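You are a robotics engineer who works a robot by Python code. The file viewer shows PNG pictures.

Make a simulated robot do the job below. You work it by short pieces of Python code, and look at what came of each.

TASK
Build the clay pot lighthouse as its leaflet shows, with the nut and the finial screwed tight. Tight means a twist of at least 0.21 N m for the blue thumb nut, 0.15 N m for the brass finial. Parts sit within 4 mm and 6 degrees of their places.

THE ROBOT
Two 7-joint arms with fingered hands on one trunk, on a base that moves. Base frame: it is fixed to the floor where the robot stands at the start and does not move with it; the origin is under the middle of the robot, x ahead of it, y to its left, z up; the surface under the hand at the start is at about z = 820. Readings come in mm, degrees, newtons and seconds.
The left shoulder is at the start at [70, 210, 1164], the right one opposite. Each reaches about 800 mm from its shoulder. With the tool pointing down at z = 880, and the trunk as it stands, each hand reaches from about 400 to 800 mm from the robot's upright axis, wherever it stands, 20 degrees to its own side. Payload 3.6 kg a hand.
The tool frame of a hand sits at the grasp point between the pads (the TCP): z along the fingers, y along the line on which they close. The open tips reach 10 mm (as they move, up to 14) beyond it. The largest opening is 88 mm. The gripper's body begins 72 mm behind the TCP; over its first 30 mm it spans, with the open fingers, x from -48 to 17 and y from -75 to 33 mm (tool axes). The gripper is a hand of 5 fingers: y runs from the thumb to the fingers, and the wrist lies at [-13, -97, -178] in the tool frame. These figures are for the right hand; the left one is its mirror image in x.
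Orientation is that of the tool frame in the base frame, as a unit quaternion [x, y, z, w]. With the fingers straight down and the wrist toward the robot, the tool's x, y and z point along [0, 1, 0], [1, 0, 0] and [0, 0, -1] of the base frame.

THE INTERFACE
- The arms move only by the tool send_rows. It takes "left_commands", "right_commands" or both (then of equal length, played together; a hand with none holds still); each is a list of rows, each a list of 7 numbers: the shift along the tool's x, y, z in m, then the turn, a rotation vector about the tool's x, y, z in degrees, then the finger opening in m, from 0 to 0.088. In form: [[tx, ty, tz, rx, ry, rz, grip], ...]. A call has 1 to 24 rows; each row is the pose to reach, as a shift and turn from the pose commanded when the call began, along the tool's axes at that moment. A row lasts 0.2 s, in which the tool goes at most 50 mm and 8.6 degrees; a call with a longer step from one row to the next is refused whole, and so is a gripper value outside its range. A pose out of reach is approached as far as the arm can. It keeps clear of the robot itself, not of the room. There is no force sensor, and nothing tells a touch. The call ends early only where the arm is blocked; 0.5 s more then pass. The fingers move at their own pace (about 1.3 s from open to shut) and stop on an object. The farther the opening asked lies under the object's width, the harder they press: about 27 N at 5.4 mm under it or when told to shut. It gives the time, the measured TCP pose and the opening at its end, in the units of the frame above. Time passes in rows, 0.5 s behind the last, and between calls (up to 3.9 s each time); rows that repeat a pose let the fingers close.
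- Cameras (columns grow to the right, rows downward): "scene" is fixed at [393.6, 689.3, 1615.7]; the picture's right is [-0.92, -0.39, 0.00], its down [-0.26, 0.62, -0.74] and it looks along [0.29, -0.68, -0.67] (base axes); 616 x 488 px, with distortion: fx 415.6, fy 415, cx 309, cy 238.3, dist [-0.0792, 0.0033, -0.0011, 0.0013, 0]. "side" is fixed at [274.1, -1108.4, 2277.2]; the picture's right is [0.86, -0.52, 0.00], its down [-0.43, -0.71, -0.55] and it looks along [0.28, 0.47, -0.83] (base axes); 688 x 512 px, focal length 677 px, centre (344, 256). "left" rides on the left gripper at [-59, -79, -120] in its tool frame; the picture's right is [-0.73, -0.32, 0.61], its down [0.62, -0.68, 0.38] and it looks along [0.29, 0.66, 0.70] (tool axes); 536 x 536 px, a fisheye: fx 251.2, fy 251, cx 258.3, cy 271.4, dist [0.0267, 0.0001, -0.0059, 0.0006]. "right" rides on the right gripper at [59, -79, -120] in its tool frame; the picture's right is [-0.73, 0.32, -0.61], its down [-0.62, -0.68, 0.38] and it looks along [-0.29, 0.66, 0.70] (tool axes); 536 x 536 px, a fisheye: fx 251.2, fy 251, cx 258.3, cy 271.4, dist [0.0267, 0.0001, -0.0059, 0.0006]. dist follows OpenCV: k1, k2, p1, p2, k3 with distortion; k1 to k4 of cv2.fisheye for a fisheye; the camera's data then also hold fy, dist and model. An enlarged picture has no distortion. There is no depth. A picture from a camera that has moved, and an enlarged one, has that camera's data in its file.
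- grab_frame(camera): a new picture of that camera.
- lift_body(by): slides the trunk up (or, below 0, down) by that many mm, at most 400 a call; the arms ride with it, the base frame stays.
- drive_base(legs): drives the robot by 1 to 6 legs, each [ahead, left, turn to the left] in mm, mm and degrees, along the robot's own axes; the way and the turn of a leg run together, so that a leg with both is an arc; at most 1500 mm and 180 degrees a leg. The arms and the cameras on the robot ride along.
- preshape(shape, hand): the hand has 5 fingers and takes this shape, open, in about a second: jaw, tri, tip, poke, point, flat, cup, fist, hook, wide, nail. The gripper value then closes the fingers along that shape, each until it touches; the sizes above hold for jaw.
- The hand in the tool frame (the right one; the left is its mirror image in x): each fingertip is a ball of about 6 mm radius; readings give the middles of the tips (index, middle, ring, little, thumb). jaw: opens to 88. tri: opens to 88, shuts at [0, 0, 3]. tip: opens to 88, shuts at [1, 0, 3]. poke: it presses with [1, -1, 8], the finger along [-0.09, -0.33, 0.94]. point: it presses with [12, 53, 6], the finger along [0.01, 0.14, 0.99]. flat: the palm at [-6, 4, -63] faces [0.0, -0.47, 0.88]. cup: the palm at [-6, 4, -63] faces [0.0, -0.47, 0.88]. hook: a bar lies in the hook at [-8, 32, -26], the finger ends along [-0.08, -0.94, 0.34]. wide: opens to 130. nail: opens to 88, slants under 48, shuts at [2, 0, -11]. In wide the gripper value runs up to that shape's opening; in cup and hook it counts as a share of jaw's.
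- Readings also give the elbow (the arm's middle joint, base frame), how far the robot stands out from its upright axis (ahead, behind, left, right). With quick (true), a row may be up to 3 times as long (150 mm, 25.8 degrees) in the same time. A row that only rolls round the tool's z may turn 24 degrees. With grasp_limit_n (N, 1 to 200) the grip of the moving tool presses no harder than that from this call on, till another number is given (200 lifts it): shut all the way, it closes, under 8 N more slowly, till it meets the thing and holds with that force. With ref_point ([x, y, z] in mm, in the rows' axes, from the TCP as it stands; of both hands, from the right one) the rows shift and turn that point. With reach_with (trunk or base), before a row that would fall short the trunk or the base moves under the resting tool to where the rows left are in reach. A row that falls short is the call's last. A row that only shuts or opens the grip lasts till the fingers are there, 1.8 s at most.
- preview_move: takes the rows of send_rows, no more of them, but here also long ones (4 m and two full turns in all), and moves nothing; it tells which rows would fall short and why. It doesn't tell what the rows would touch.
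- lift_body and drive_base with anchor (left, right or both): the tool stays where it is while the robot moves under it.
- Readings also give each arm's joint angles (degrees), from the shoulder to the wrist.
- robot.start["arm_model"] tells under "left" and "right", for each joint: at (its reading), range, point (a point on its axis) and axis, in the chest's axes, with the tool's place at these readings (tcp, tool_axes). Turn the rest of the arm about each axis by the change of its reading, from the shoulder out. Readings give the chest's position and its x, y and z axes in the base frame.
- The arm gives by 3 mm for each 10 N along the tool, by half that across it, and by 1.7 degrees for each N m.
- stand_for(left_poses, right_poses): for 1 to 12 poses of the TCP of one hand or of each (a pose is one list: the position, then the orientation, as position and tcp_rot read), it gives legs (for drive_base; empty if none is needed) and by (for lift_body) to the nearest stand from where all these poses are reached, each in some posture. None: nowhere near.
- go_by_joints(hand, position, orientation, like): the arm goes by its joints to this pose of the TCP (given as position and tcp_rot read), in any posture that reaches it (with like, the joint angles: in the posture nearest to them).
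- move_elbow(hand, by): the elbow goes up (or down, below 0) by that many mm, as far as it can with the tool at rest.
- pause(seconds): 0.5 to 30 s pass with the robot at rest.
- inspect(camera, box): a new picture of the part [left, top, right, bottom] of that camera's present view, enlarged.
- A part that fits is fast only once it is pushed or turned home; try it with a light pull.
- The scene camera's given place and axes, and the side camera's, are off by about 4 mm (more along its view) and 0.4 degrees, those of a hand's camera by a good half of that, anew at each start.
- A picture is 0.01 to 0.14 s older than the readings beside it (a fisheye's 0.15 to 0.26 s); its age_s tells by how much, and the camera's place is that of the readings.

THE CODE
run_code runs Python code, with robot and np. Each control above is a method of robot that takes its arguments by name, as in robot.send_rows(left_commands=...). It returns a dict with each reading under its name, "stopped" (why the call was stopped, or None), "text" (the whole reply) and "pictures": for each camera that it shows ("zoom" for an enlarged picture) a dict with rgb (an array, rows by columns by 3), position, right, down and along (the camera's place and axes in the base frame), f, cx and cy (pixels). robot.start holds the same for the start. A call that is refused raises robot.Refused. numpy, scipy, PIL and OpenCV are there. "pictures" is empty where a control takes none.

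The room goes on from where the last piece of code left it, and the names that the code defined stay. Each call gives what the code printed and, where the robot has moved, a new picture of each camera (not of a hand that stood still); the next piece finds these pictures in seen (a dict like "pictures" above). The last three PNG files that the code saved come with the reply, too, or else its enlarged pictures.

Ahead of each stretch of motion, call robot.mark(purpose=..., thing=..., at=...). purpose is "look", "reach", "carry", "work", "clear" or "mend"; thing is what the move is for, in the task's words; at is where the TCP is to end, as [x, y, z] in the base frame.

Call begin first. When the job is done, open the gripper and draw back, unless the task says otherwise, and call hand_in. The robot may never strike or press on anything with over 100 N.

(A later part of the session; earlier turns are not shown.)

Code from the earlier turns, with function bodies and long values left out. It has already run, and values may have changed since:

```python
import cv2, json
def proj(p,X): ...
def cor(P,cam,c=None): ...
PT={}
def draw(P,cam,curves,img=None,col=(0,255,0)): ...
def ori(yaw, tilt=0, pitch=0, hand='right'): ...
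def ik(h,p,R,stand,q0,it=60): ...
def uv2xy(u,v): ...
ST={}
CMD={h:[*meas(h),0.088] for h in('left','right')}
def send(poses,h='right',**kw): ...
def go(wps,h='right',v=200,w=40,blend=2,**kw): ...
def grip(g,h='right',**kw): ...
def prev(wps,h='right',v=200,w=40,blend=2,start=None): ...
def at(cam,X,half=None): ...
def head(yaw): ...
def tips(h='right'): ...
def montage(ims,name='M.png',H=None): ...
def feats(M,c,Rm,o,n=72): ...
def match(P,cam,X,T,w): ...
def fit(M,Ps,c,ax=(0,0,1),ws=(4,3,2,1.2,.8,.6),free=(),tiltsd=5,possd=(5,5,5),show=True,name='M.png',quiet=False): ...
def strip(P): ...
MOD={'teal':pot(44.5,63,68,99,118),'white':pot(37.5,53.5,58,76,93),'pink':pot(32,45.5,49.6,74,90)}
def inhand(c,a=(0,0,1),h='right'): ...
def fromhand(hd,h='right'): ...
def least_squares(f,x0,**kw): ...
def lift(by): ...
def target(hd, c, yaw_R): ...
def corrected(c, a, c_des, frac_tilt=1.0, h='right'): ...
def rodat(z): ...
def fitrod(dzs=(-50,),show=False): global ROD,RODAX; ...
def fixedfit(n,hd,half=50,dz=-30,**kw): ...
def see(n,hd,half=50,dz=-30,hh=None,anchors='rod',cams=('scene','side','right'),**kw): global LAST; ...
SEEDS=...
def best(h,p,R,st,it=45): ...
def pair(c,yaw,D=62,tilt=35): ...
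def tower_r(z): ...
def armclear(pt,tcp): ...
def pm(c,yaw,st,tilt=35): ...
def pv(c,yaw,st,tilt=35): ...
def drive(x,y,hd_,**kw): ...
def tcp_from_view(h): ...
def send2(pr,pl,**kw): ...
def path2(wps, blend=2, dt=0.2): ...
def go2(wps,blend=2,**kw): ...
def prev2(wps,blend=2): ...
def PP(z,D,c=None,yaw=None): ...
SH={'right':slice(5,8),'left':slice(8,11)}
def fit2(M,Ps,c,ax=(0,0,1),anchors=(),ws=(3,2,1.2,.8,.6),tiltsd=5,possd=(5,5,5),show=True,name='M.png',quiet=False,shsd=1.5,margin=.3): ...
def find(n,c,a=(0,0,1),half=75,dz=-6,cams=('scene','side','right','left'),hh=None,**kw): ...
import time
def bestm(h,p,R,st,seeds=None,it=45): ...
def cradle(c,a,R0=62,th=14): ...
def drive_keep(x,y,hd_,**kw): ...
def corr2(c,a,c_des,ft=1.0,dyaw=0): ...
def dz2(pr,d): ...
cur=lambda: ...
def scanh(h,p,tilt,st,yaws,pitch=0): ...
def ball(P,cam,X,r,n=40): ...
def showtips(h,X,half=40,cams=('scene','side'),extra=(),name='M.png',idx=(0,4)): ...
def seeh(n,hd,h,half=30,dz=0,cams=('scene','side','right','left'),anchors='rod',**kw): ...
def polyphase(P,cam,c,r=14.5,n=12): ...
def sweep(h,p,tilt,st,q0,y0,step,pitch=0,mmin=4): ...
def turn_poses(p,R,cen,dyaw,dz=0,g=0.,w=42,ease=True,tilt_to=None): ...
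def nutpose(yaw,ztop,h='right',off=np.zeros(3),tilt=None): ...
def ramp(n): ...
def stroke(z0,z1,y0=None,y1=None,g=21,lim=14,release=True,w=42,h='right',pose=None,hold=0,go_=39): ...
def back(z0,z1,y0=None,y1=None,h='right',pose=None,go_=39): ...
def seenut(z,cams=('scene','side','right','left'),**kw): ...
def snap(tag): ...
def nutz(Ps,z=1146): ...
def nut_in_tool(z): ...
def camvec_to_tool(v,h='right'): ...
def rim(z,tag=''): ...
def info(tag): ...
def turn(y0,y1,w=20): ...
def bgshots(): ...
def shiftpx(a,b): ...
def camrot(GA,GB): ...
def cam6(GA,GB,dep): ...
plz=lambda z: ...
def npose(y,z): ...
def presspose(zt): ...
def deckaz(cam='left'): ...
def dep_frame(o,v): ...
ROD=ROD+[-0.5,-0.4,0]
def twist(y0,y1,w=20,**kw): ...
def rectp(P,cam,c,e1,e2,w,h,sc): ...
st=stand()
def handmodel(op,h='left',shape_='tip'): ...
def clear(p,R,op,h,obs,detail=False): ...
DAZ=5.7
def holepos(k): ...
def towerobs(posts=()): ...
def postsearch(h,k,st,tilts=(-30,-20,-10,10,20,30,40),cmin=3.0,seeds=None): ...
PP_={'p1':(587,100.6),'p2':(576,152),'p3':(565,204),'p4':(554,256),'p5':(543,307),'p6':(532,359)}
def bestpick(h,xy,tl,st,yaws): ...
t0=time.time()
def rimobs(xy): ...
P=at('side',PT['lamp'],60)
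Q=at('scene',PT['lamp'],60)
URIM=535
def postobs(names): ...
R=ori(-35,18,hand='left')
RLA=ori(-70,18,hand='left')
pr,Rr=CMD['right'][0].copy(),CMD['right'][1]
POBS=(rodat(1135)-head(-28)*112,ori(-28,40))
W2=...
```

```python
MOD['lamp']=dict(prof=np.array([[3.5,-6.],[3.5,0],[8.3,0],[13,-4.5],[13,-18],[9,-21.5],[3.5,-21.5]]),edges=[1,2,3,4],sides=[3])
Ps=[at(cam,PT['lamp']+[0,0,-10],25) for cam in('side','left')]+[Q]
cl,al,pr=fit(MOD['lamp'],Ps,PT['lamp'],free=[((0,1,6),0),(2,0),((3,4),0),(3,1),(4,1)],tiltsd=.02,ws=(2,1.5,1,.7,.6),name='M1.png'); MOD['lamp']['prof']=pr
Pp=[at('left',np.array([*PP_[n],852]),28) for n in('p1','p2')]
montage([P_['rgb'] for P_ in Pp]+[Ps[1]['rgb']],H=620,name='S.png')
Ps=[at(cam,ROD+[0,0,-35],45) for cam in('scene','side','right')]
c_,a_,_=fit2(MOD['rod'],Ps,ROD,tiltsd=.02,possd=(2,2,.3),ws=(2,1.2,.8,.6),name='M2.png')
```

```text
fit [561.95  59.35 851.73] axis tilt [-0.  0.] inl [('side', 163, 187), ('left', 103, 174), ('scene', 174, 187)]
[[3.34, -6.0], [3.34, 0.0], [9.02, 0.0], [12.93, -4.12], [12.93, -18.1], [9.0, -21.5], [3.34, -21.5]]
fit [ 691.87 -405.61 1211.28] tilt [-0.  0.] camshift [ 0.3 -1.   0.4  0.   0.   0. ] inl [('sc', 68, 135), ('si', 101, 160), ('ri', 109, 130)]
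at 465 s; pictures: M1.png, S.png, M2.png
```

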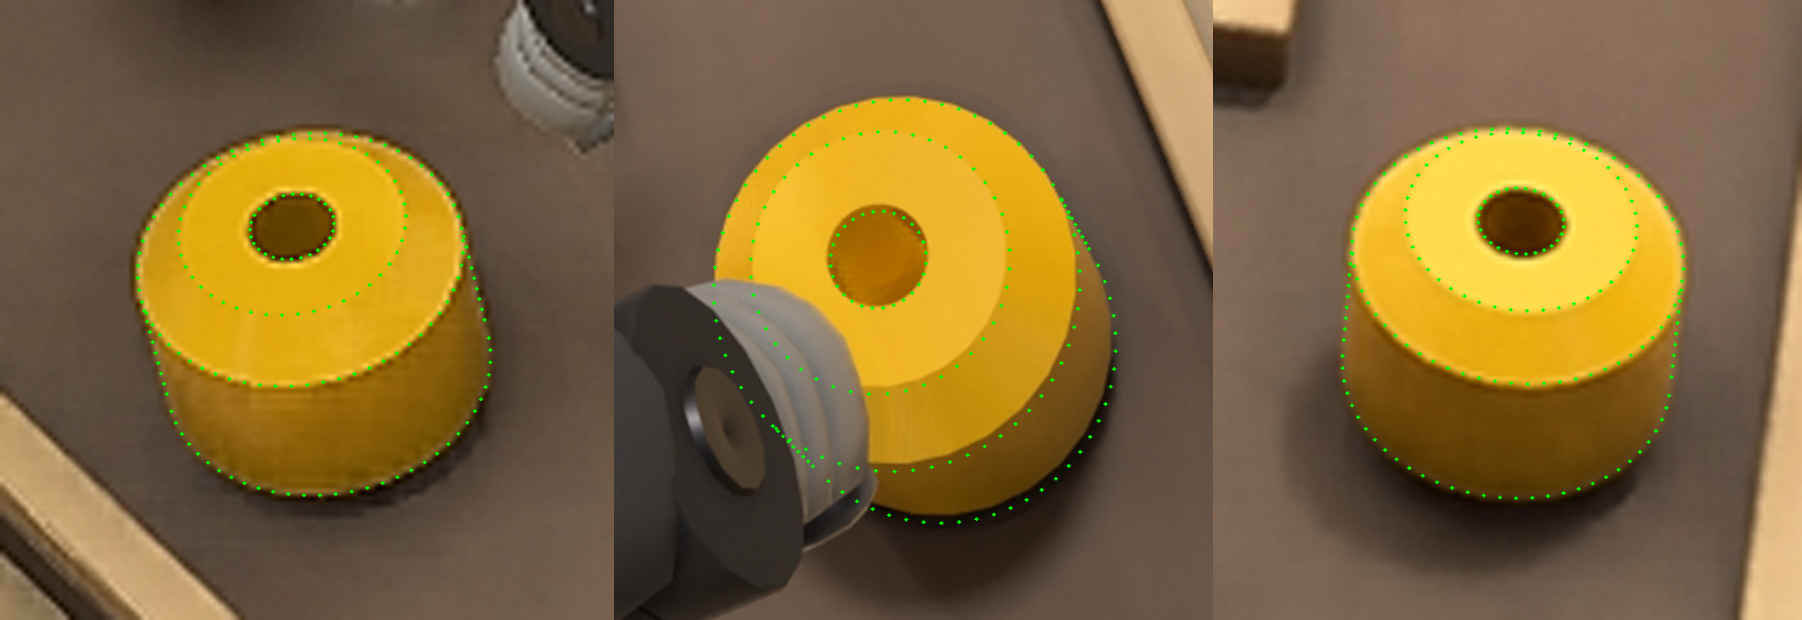

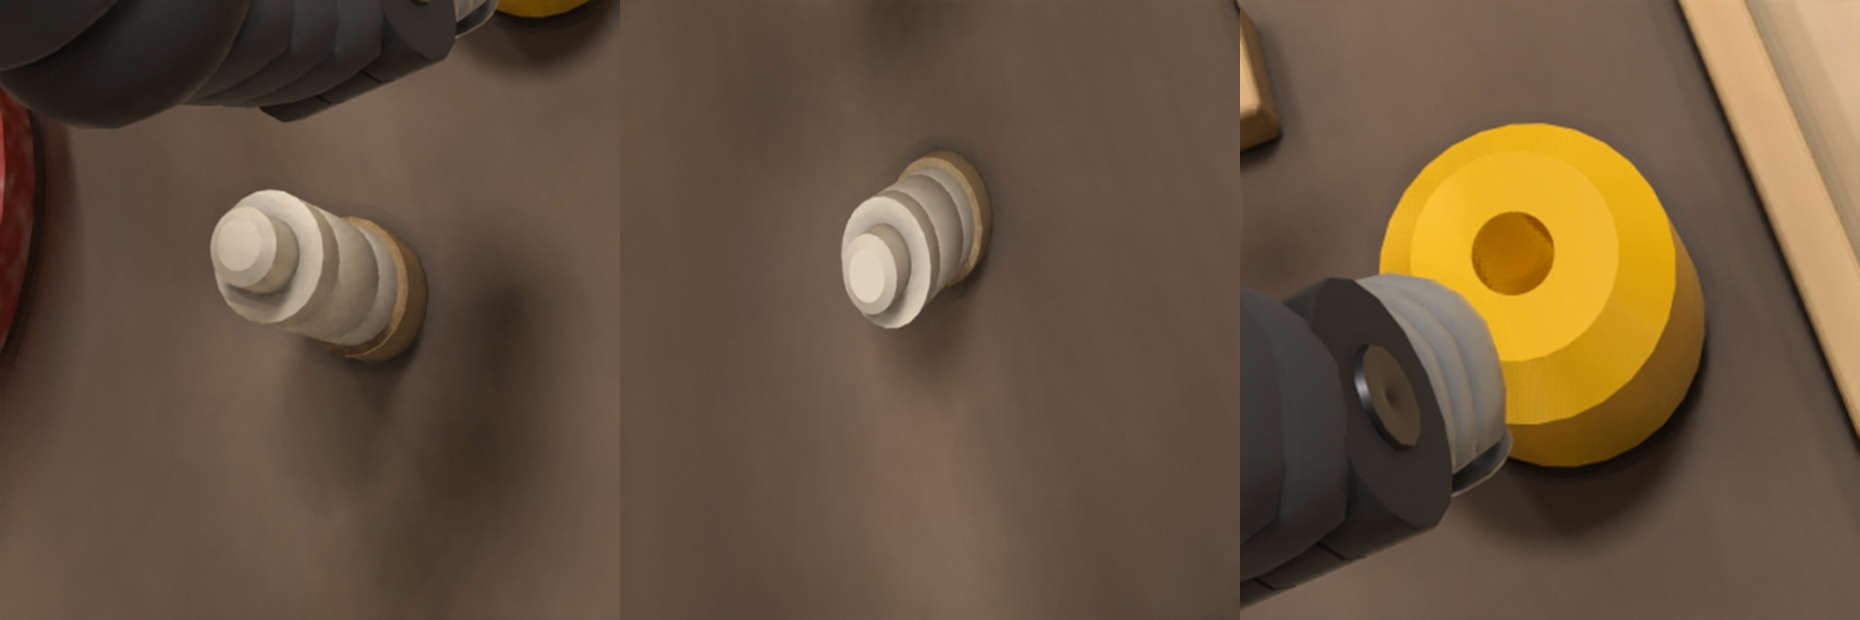

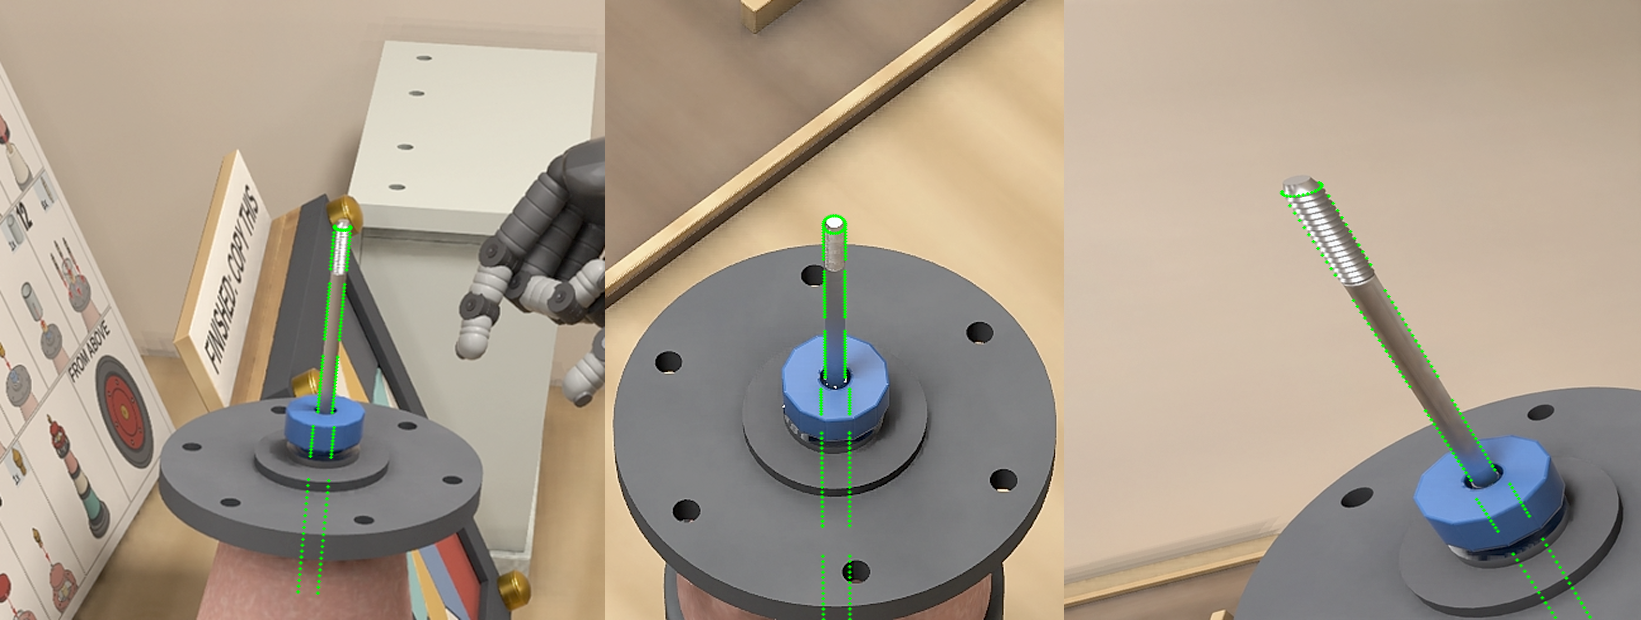

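```python
ROD=np.array([691.85,-405.6,1211.3]); PT['lamp']=cl
pN=np.array([cl[0],cl[1],841.5])-RLA@np.array([0,-0.7,2.8])-[0.0,-0.5,0.5]
robot.mark(purpose='reach',thing='yellow lamp',at=[float(x) for x in pN])
go([(pN+[1,0,22],RLA,40,80),(pN,RLA,40,45)],'left')
print(tips('left')[[0,4]].mean(0)-cl)
grip(0,'left',grasp_limit_n=14)
robot.mark(purpose='carry',thing='yellow lamp',at=[float(x) for x in pN+[0,0,40]])
send([(pN+[0,0,z_],RLA,0.) for z_ in (0,2,9,22,36,44)],'left')
print(ST['left_fingertips'])
c,a=find('lamp',cl+[0,0,44],half=30,dz=-10,cams=('side','left'),tiltsd=10); hl_=inhand(c,a,'left'); print(hl_)
```

```text
left t 466.3 pos [563.2  59.8 844.4] err [0.2 0.3 0.7] rot err [ 0.23  0.03 -0.1 ] open 40.4 q [38.4, 58.8, -89.1, 84.1, 126.6, -28.0, -66.9] chest z 1367.9 stopped None
[  0.08966667   0.88770674 -10.07012006]
left t 468.1 pos [563.2  60.  844.4] err [0.2 0.5 0.7] rot err [ 0.35  0.05 -0.12] open 20.6 q [38.4, 58.8, -89.2, 84.1, 126.5, -27.9, -66.8] chest z 1367.9 stopped None
left t 469.7 pos [564.7  59.9 888.5] err [1.7 0.4 0.8] rot err [ 0.37 -0.06 -0.12] open 21.3 q [43.7, 64.6, -91.5, 93.5, 120.5, -27.9, -57.3] chest z 1367.9 stopped None
[[-0.8, 15.5, 2.9], [8.2, -1.9, -49.0], [21.5, -4.2, -54.9], [31.1, -5.6, -59.2], [0.0, -16.9, 2.1]]
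fit [560.98  58.42 893.96] tilt [ 0.9  -0.87] camshift [ 0.   0.  -0.   0.4  2.5  0.2] inl [('si', 143, 187), ('le', 158, 172)]
(array([-5.47835186,  0.09544589, -3.97302657]), array([-0.2967627 ,  0.01399364, -0.95484872]))
at 470 s; pictures: scene, left, side, M.png
```

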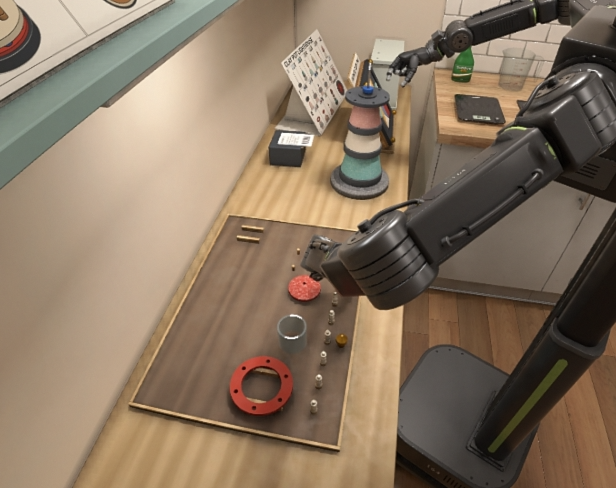

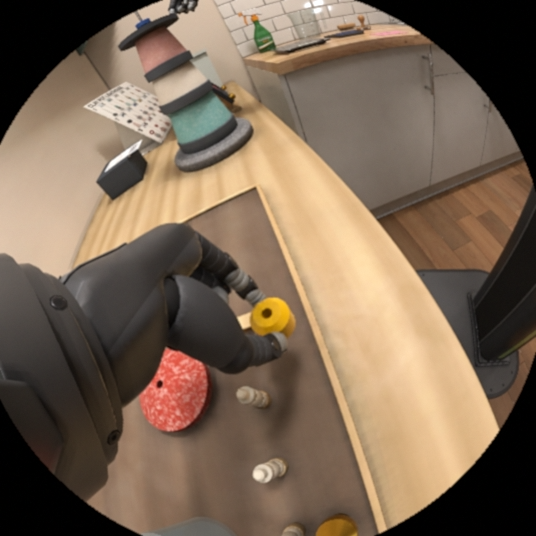

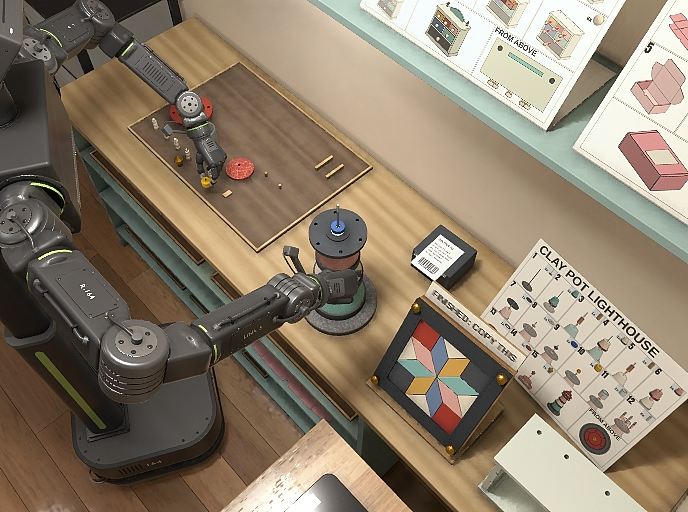

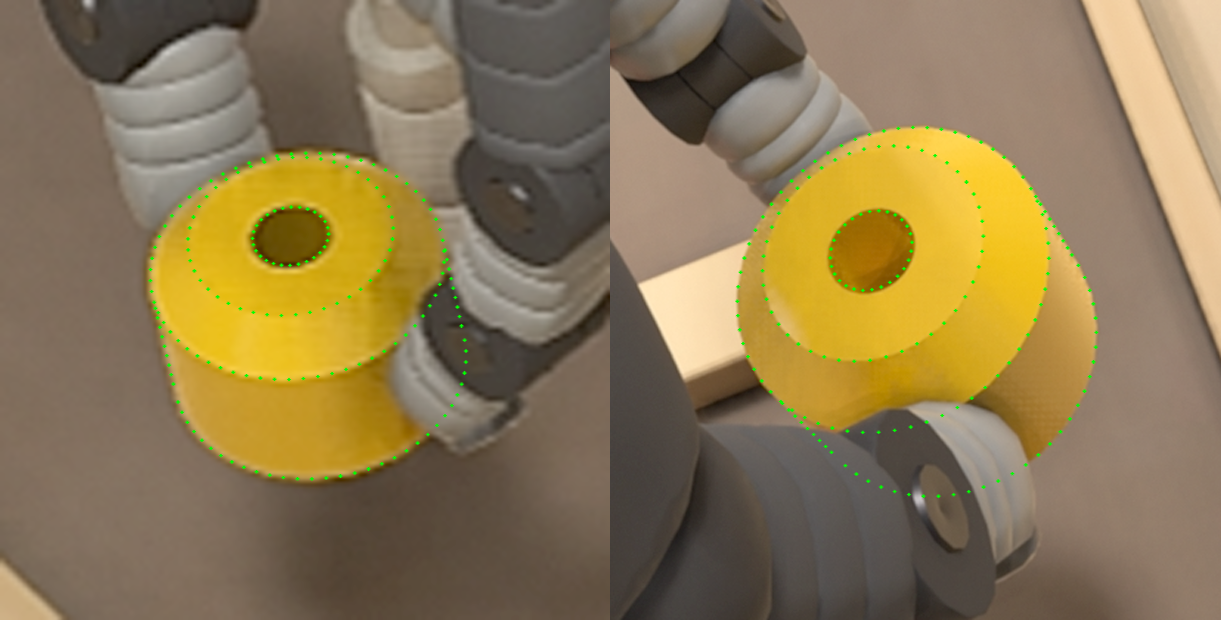

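```python
MOD['lamp']=dict(prof=np.array([[3.4,-6.],[3.4,0],[9,0],[12.95,-4.0],[12.95,-18],[9,-22],[3.4,-22]]),edges=[1,2,3,4,5],sides=[3])
hl_=(np.array([-3.8,-0.3,-5.4]),hl_[1])
pW,RW2=target(hl_,rodat(1240)+[0.3,2.3,1.2],ori(-35,18,hand='left'))
robot.mark(purpose='carry',thing='yellow lamp',at=[float(x) for x in pW])
W=[([575,30,950],None,0,200),([680,-290,1238],RW2,0),(pW+[-2,30,6],RW2,0,150),(pW,RW2,0,80)]
prev(W,'left',v=230); go(W,'left',v=230,blend=3)
c,a=seeh('lamp',hl_,'left',half=32,dz=-20,tiltsd=15,cams=('side','right','left'))
```

```text
19 rows; every row is in reach
left fingertips at the last pose, as now bent (base frame): [[706.0, -415.0, 1231.0], [703.0, -385.0, 1278.0], [711.0, -372.0, 1280.0], [716.0, -363.0, 1281.0], [679.0, -395.0, 1231.0]]
left t 474.8 pos [ 693.4 -404.7 1233.2] err [-0.2 -2.8 -1.7] rot err [ 0.41 -0.17  0.01] open 21.0 q [90.9, -1.6, -85.5, 62.0, 70.9, -56.8, 53.9] chest z 1371.1 stopped None
fit [ 690.88 -409.16 1240.25] tilt [-0.71 -1.36] camshift [-0.2  1.   0.5 -1.6 -0.1  0.5] inl [('si', 157, 187), ('ri', 166, 173), ('ri*', 22, 74), ('le', 158, 172), ('le*', 97, 142)]
  off rod [-0.97 -3.56 28.95] in tool [-6.9  0.6 -5.3]
at 475 s; pictures: scene, left, side, M.png
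```

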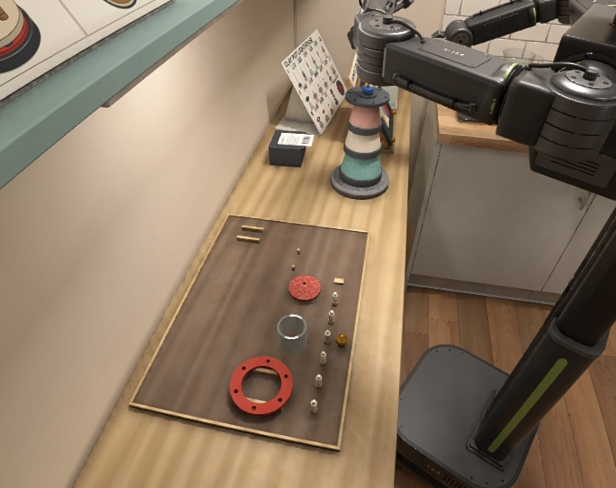

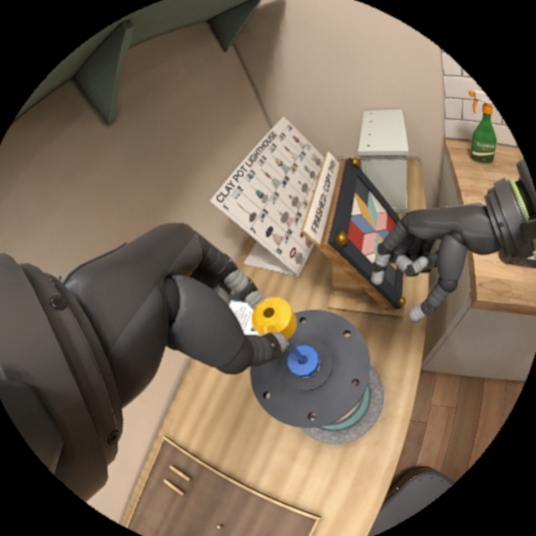

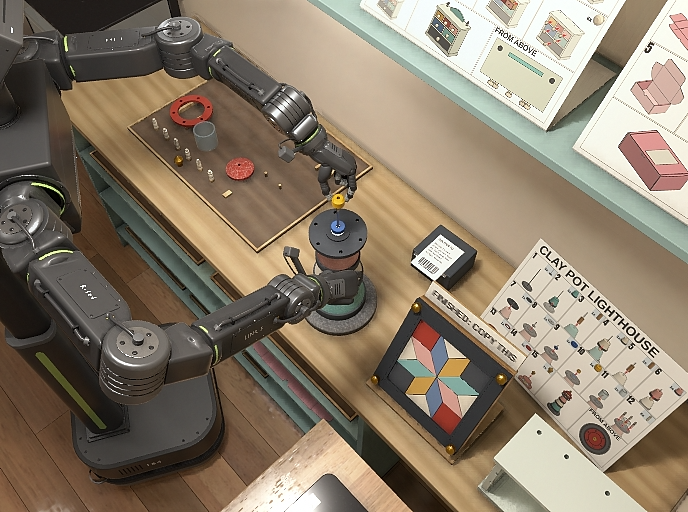

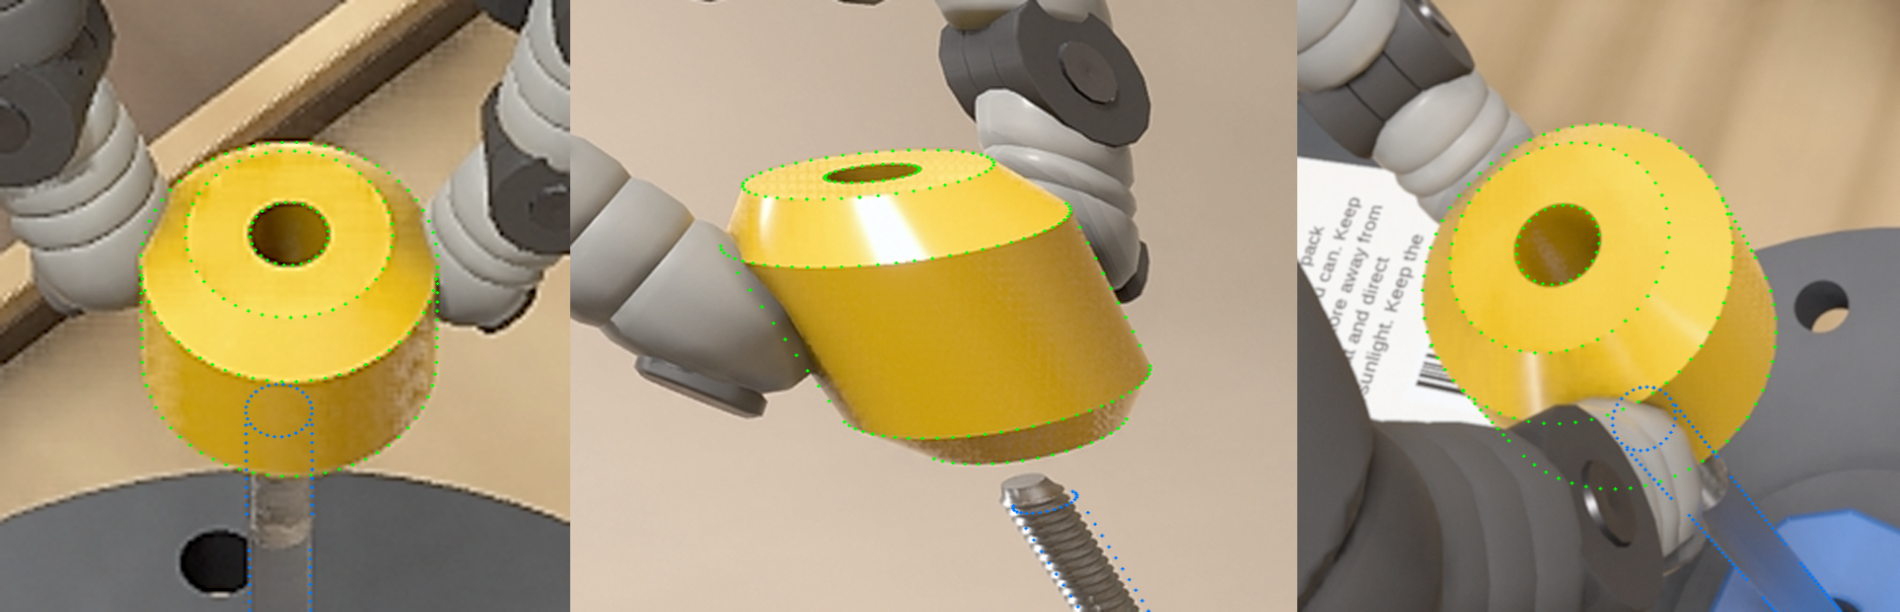

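```python
MOD['rod']=dict(prof=np.array([[0,1.0],[1.7,1.0],[2.94,-0.8],[2.94,-15.5],[2.74,-15.6],[2.74,-40],[2.74,-68],[0,-68]]),edges=[1,2],sides=[2,4,5])
def tie(P,anchors,ws=(3,2,1.2,.8,.6,.5),sd=1.5):
    # shift of the camera that best matches the known anchors
    cam=P['cam']; sh=np.zeros(3); Q0=cor(strip(P),cam)
    if 'g' not in P: P['g']=cv2.GaussianBlur(np.sqrt(P['rgb'].astype(np.float32)+4),(0,0),0.8)
    for w in ws:
        P2=dict(P,position=np.array(P['position'])+sh); o=cor(P2,cam)['position']; D=[]
        for Ma,ca in anchors:
            L,T,tag=feats(Ma,ca,np.eye(3),o); m,nn,ppm,ok=match(P2,cam,ca+L,T,w); D.append(((ca+L)[ok],m[ok],nn[ok],ppm[ok]))
        X,m,nn,ppm=[np.concatenate([d[i] for d in D]) for i in range(4)]
        if len(X)<5: return P,sh,0,0
        f=lambda s:((proj(Q0,X-s)-m)*nn).sum(1)/ppm
        sh=least_squares(lambda s:np.concatenate([f(s),s/sd*.4]),sh,loss='cauchy',f_scale=max(w/5,.12)).x
    return dict(P,position=np.array(P['position'])+sh),sh,int((np.abs(f(sh))<.25).sum()),len(X)
def seet(n,c,a,anchors,cams=('side','right','left'),half=32,dz=0,shsd=.25,**kw):
    Ps=[]
    for cam in cams:
        P=at(cam,np.array(c)+[0,0,dz],half)
        if P is None: continue
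        P,sh,i,m=tie(P,anchors,sd=1.5 if cam in SH else .4); print('  tie',cam,sh.round(2),i,m); Ps.append(P)
    c2,a2,_=fit2(MOD[n],Ps,c,a,anchors=anchors,shsd=shsd,**kw); find.Ps=Ps
    print('  off rod',(c2-ROD).round(2)); return c2,a2
c,a=seet('lamp',c,a,[(MOD['rod'],ROD)],dz=-24,half=34,tiltsd=15)
```

```text
tie side [-0.09  0.02 -1.54] 82 135
  tie right [-0.71 -0.09 -2.01] 88 108
  tie left [ 0.09 -0.64 -0.11] 90 126
fit [ 690.78 -409.13 1238.66] tilt [-0.74 -1.32] camshift [ 0.2  1.   1.  -1.7  0.6 -1.1] inl [('si', 160, 187), ('ri', 167, 173), ('ri*', 29, 109), ('le', 157, 171), ('le*', 89, 134)]
  off rod [-1.07 -3.53 27.36]
at 475 s; pictures: M.png
```

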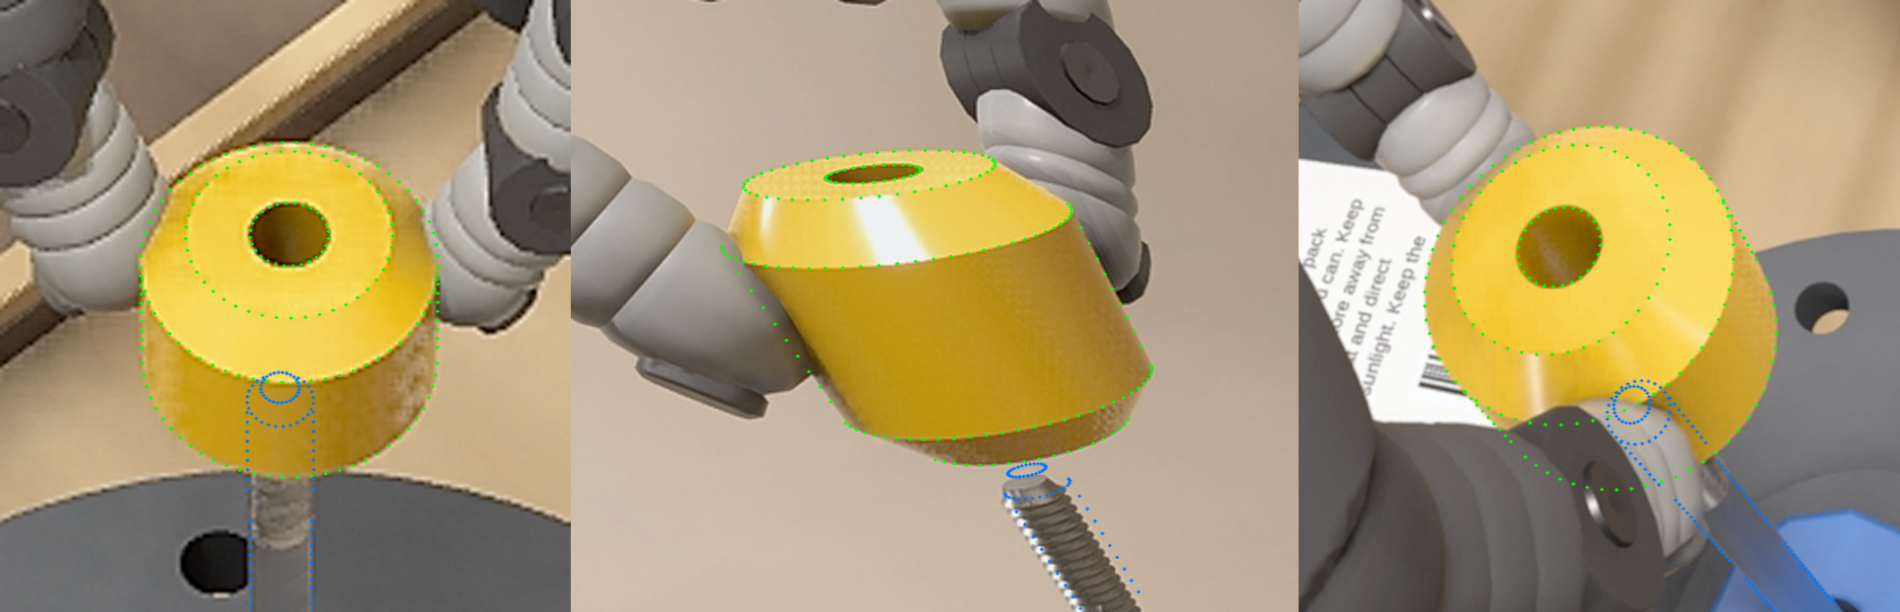

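```python
def lateral(n,c,a,Ps,ref,refc,zrel=0,tiltsd=.3,verbose=True):
    rows=[]
    for P in Ps:
        o=cor(P,P['cam'])['position']; v=(refc-o)[:2]; v/=np.linalg.norm(v); e=np.array([v[1],-v[0]])
        c1,a1,_=fit(MOD[n],[P],c,a,tiltsd=tiltsd,possd=(2,2,2),ws=(2,1.2,.8,.6,.5),show=False,quiet=True)
        c2,a2,_=fit(ref,[P],refc,tiltsd=.005,possd=(2,2,2),ws=(2.5,2,1.2,.8,.6,.5),show=False,quiet=True)
        x1=c1+a1*zrel; d1=(x1-o)[:2]@v; d2=(c2-o)[:2]@v
        lat=((x1-o)[:2]@e/d1-(c2-o)[:2]@e/d2)*(d1+d2)/2; rows.append((e,lat))
        if verbose: print('  ',P['cam'],'az',round(np.degrees(np.arctan2(e[1],e[0]))),'lat',round(lat,2),'obj',(c1-c).round(1),'ref',(c2-refc).round(1))
    A_=np.array([r[0] for r in rows]); b=np.array([r[1] for r in rows]); x=np.linalg.lstsq(A_,b,rcond=None)[0]
    print('   offset',x.round(2),'res',(A_@x-b).round(2)); return x
off=lateral('lamp',c,a,find.Ps,MOD['rod'],ROD,zrel=-15)
```

```text
side az -31 lat 0.83 obj [ 0.8  1.4 -2.1] ref [0.  0.1 0.1]
   right az -57 lat 3.01 obj [-0.3 -1.1 -0.9] ref [ 0.3  0.2 -0.1]
   left az -110 lat 3.2 obj [ 1.7 -0.6  1. ] ref [-0.1  0.   0.2]
   offset [-0.61 -3.41] res [ 0.38 -0.47  0.21]
at 475 s; pictures: none, as the robot has not moved
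```

```python
cc=np.array([ROD[0]+off[0],ROD[1]+off[1],1240.0-15])+a*15
hl_=inhand(cc,a,'left')
p,R=corrected(cc,a,rodat(1237),1.0,'left')
go([(p,R,0)],'left',v=15,blend=1)
c,a=seeh('lamp',hl_,'left',half=34,dz=-22,tiltsd=15,cams=('side','right','left'))
off=lateral('lamp',c,a,find.Ps,MOD['rod'],ROD,zrel=-15)
```

```text
left t 475.7 pos [ 693.6 -400.8 1230.2] err [-0.8 -2.6 -1.5] rot err [ 0.38 -0.04  0.11] open 21.0 q [90.1, -0.2, -85.1, 63.5, 70.9, -56.0, 54.4] chest z 1371.1 stopped None
fit [ 691.48 -404.99 1237.95] tilt [ 0.17 -0.41] camshift [ 0.7  0.9 -0.3 -1.1  0.3  2.2] inl [('si', 155, 186), ('ri', 164, 174), ('ri*', 84, 112), ('le', 161, 172), ('le*', 85, 115)]
  off rod [-0.37  0.61 26.65] in tool [-6.9  0.8 -5.9]
   side az -31 lat -0.98 obj [ 1.6  3.  -4.3] ref [-1.  -2.1 -0.4]
   right az -57 lat -0.54 obj [-0.6 -1.   0.3] ref [0.6 0.  0.3]
   left az -115 lat -0.54 obj [ 1.1 -0.2 -2.2] ref [ 0.9 -0.3 -2.8]
   offset [-0.46  0.68] res [ 0.24 -0.28  0.13]
at 476 s; pictures: scene, left, side, M.png
```

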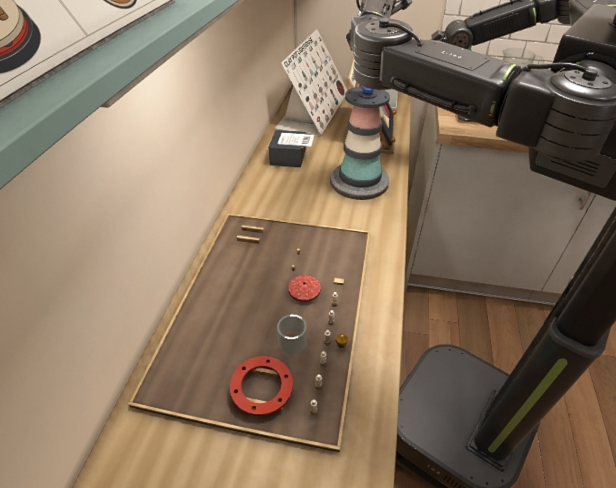

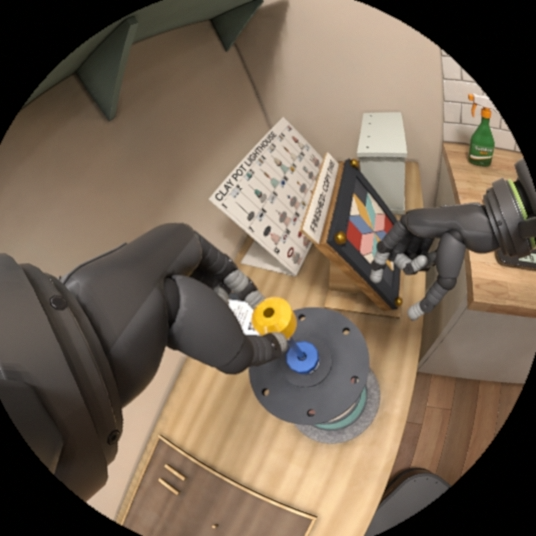

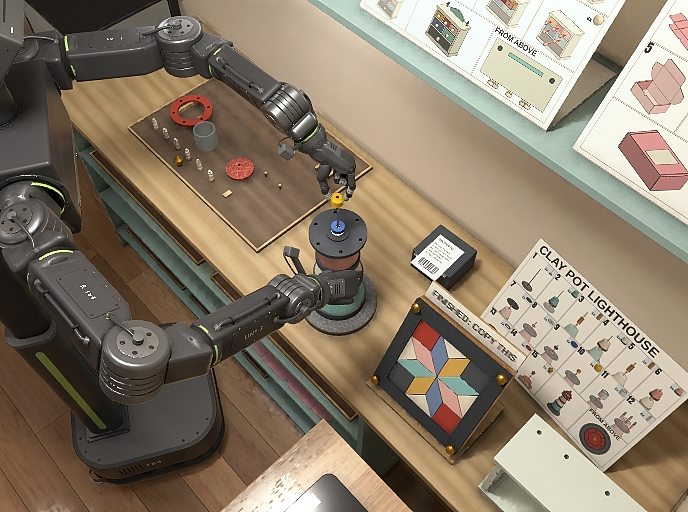

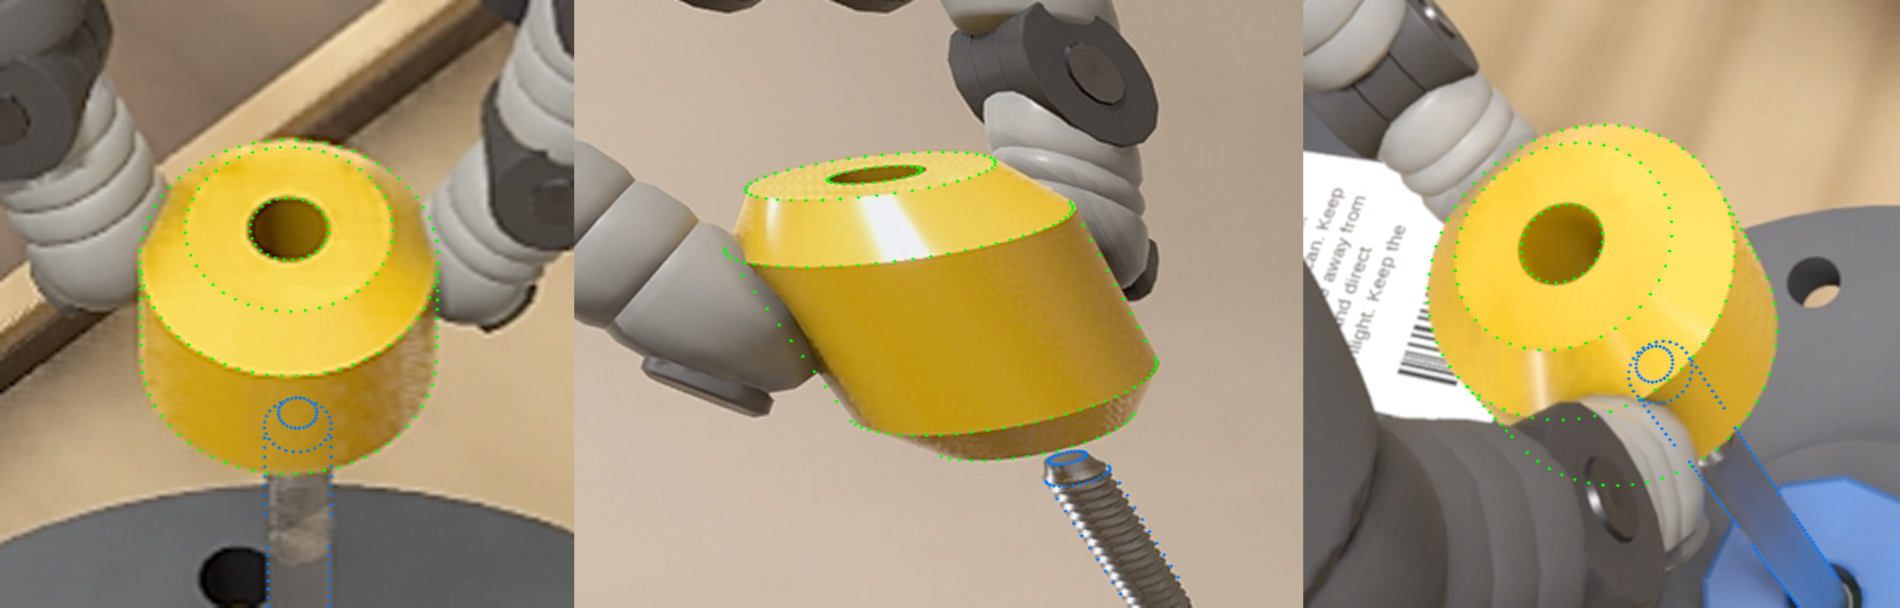

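```python
hl_=inhand(c,a,'left')
p,R=CMD['left'][0]+[0.45,-0.6,0],CMD['left'][1]
robot.mark(purpose='carry',thing='yellow lamp',at=[float(x) for x in p+[0,0,-74]])
go([(p+[0,0,-1.5],R,0,8),(p+[0,0,-14],R,0,18)],'left',blend=1)
c,a=seeh('lamp',hl_,'left',half=34,dz=-16,tiltsd=15,cams=('side','right','left'))
if abs(c[2]-1224)<2.5:
    d=np.clip((ROD-c)[:2],-.4,.4)
    go([(p+[d[0],d[1],-62],R,0,55),(p+[d[0],d[1],-74],R,0,20)],'left',blend=1)
    c,a=seeh('lamp',hl_,'left',half=34,dz=-16,tiltsd=15,cams=('side','right','left'))
```

```text
left t 477.1 pos [ 695.4 -399.9 1216.5] err [ 0.6 -1.1 -1.2] rot err [ 0.38 -0.04  0.11] open 21.2 q [88.7, -0.2, -85.6, 63.5, 69.7, -54.9, 54.7] chest z 1371.1 stopped None
fit [ 691.52 -405.31 1223.88] tilt [ 0.19 -0.09] camshift [ 0.5  0.8 -1.5 -1.4  1.4  2.2] inl [('si', 162, 187), ('ri', 167, 173), ('ri*', 78, 96), ('le', 165, 175), ('le*', 57, 85)]
  off rod [-0.33  0.29 12.58] in tool [-8.7  0.  -4.9]
left t 479.5 pos [ 695.5 -400.  1157. ] err [ 0.3 -0.9 -0.7] rot err [ 0.38 -0.04  0.11] open 21.2 q [83.8, -0.4, -89.6, 62.5, 66.3, -49.1, 56.2] chest z 1370.1 stopped None
fit [ 692.06 -405.1  1163.97] tilt [0.2  0.05] camshift [-0.5  0.9 -0.4 -0.4  0.8  1.5] inl [('si', 154, 187), ('ri', 151, 171), ('ri*', 3, 48), ('le', 151, 167), ('le*', 65, 78)]
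  off rod [  0.21   0.5  -47.33] in tool [-8.   0.2 -4.7]
at 479 s; pictures: scene, left, side, M.png
```

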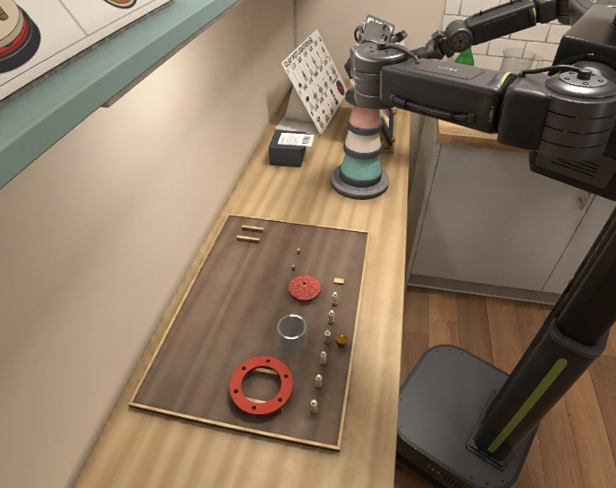

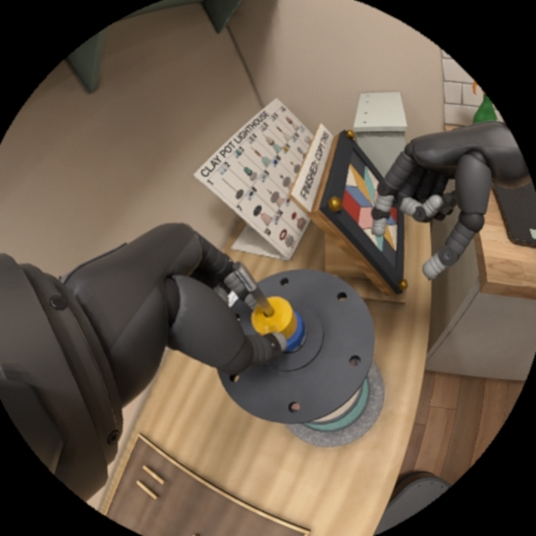

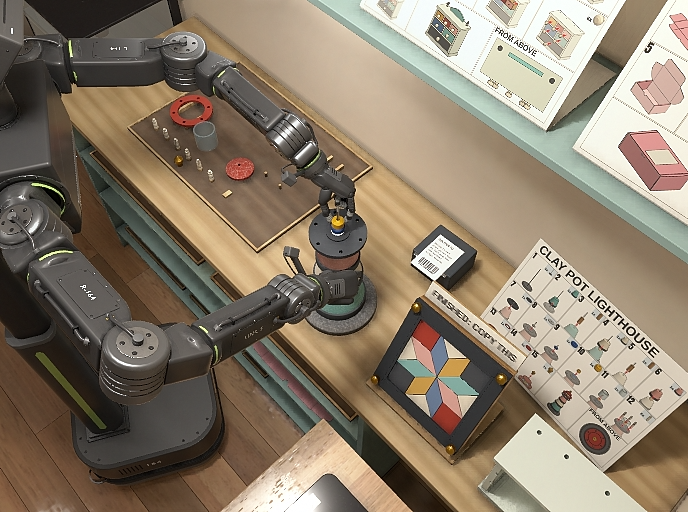

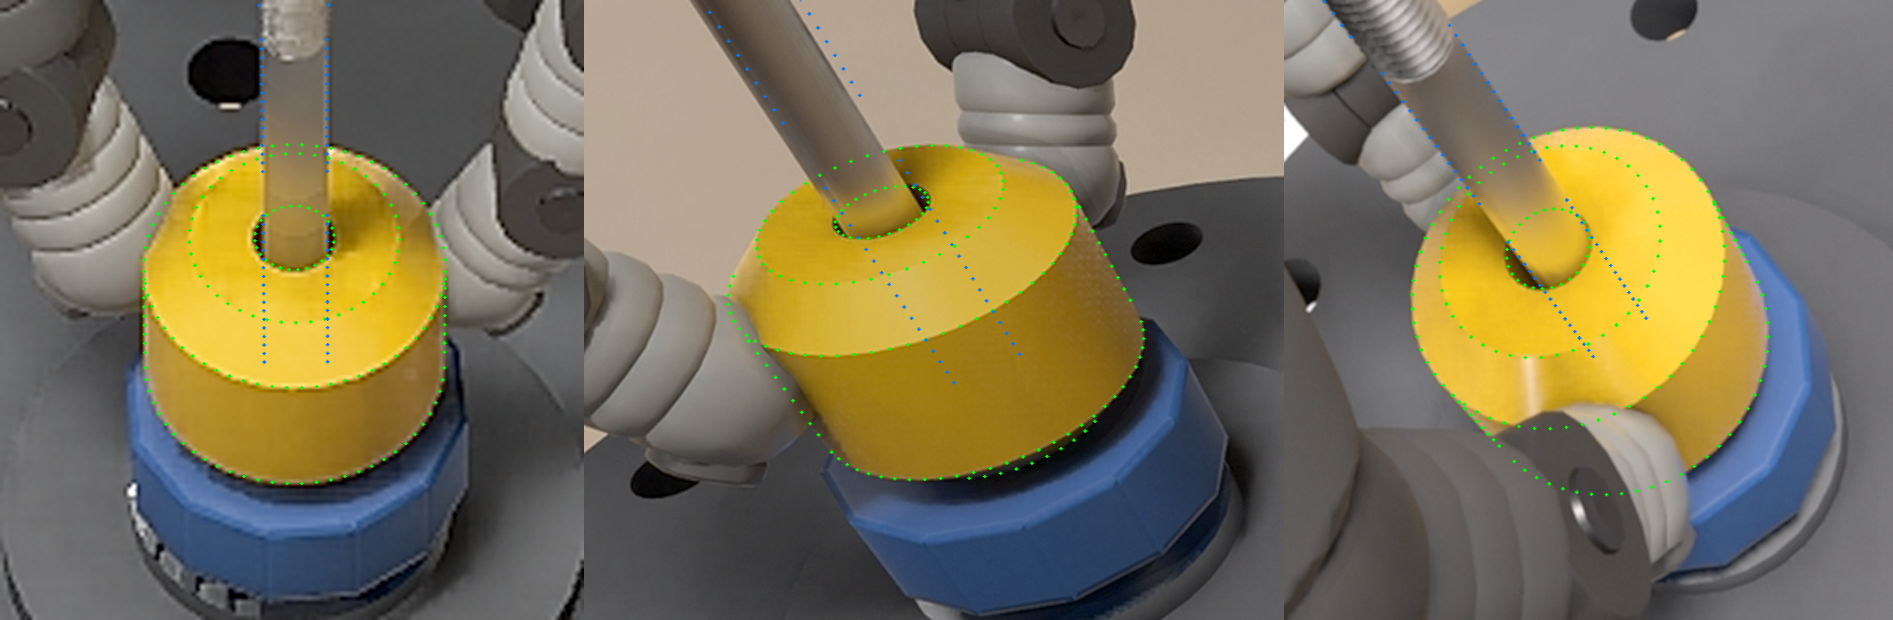

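```python
robot.mark(purpose='clear',thing='yellow lamp',at=[725,-360,1175])
p0,R0=CMD['left'][0].copy(),CMD['left'][1]
grip(40,'left',grasp_limit_n=200)
RG=ori(-35,18,hand='left')
print(clear(np.array([634,233,872])-RG@[0,0,2.8],RG,80,'left',postobs(PP_)+[(644.5,358.3,61.3,830,852),(634,233,31,830,886.5)],True))
robot.mark(purpose='reach',thing='glass cylinder',at=[636,236,925])
W=[(p0+head(-35)*28+[0,0,6],R0,42,80),(p0+head(-35)*50+[0,50,10],RG,50,200),([645,160,1000],RG,80),([637,237,925],RG,80)]
prev(W,'left',v=240); go(W,'left',v=240)
c,a=find('lamp',rodat(1164),half=34,dz=-14,cams=('scene','side','right'),show=False)
Ps=[at(cam,[634,233,860],45) for cam in('scene','side','left')]
montage([P['rgb'] for P in Ps],H=600)
```

```text
left t 481.2 pos [ 696.  -400.  1157.1] err [ 0.8 -0.9 -0.6] rot err [ 0.38 -0.04  0.11] open 39.9 q [83.8, -0.5, -89.6, 62.3, 66.4, -49.2, 56.0] chest z 1370.1 stopped None
[123.1  96.2  50.3  28.1  55.  100.9  45.7   4.5]
19 rows; every row is in reach
left fingertips at the last pose, as now bent (base frame): [[659.0, 221.0, 924.0], [646.0, 254.0, 963.0], [653.0, 268.0, 965.0], [659.0, 277.0, 967.0], [616.0, 251.0, 925.0]]
left t 486.1 pos [637.4 237.1 927.2] err [0.4 0.1 2.2] rot err [ 0.21 -0.14 -0.16] open 78.1 q [40.9, 80.8, -88.9, 82.6, 159.5, -25.6, -73.8] chest z 1368.5 stopped None
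fit [ 692.11 -405.33 1164.22] tilt [-0.07 -0.03] camshift [0.1 0.7 0.1 0.  0.  0. ] inl [('sc', 142, 180), ('si', 171, 187), ('ri', 161, 172)]
at 486 s; pictures: scene, left, side, M.png
```

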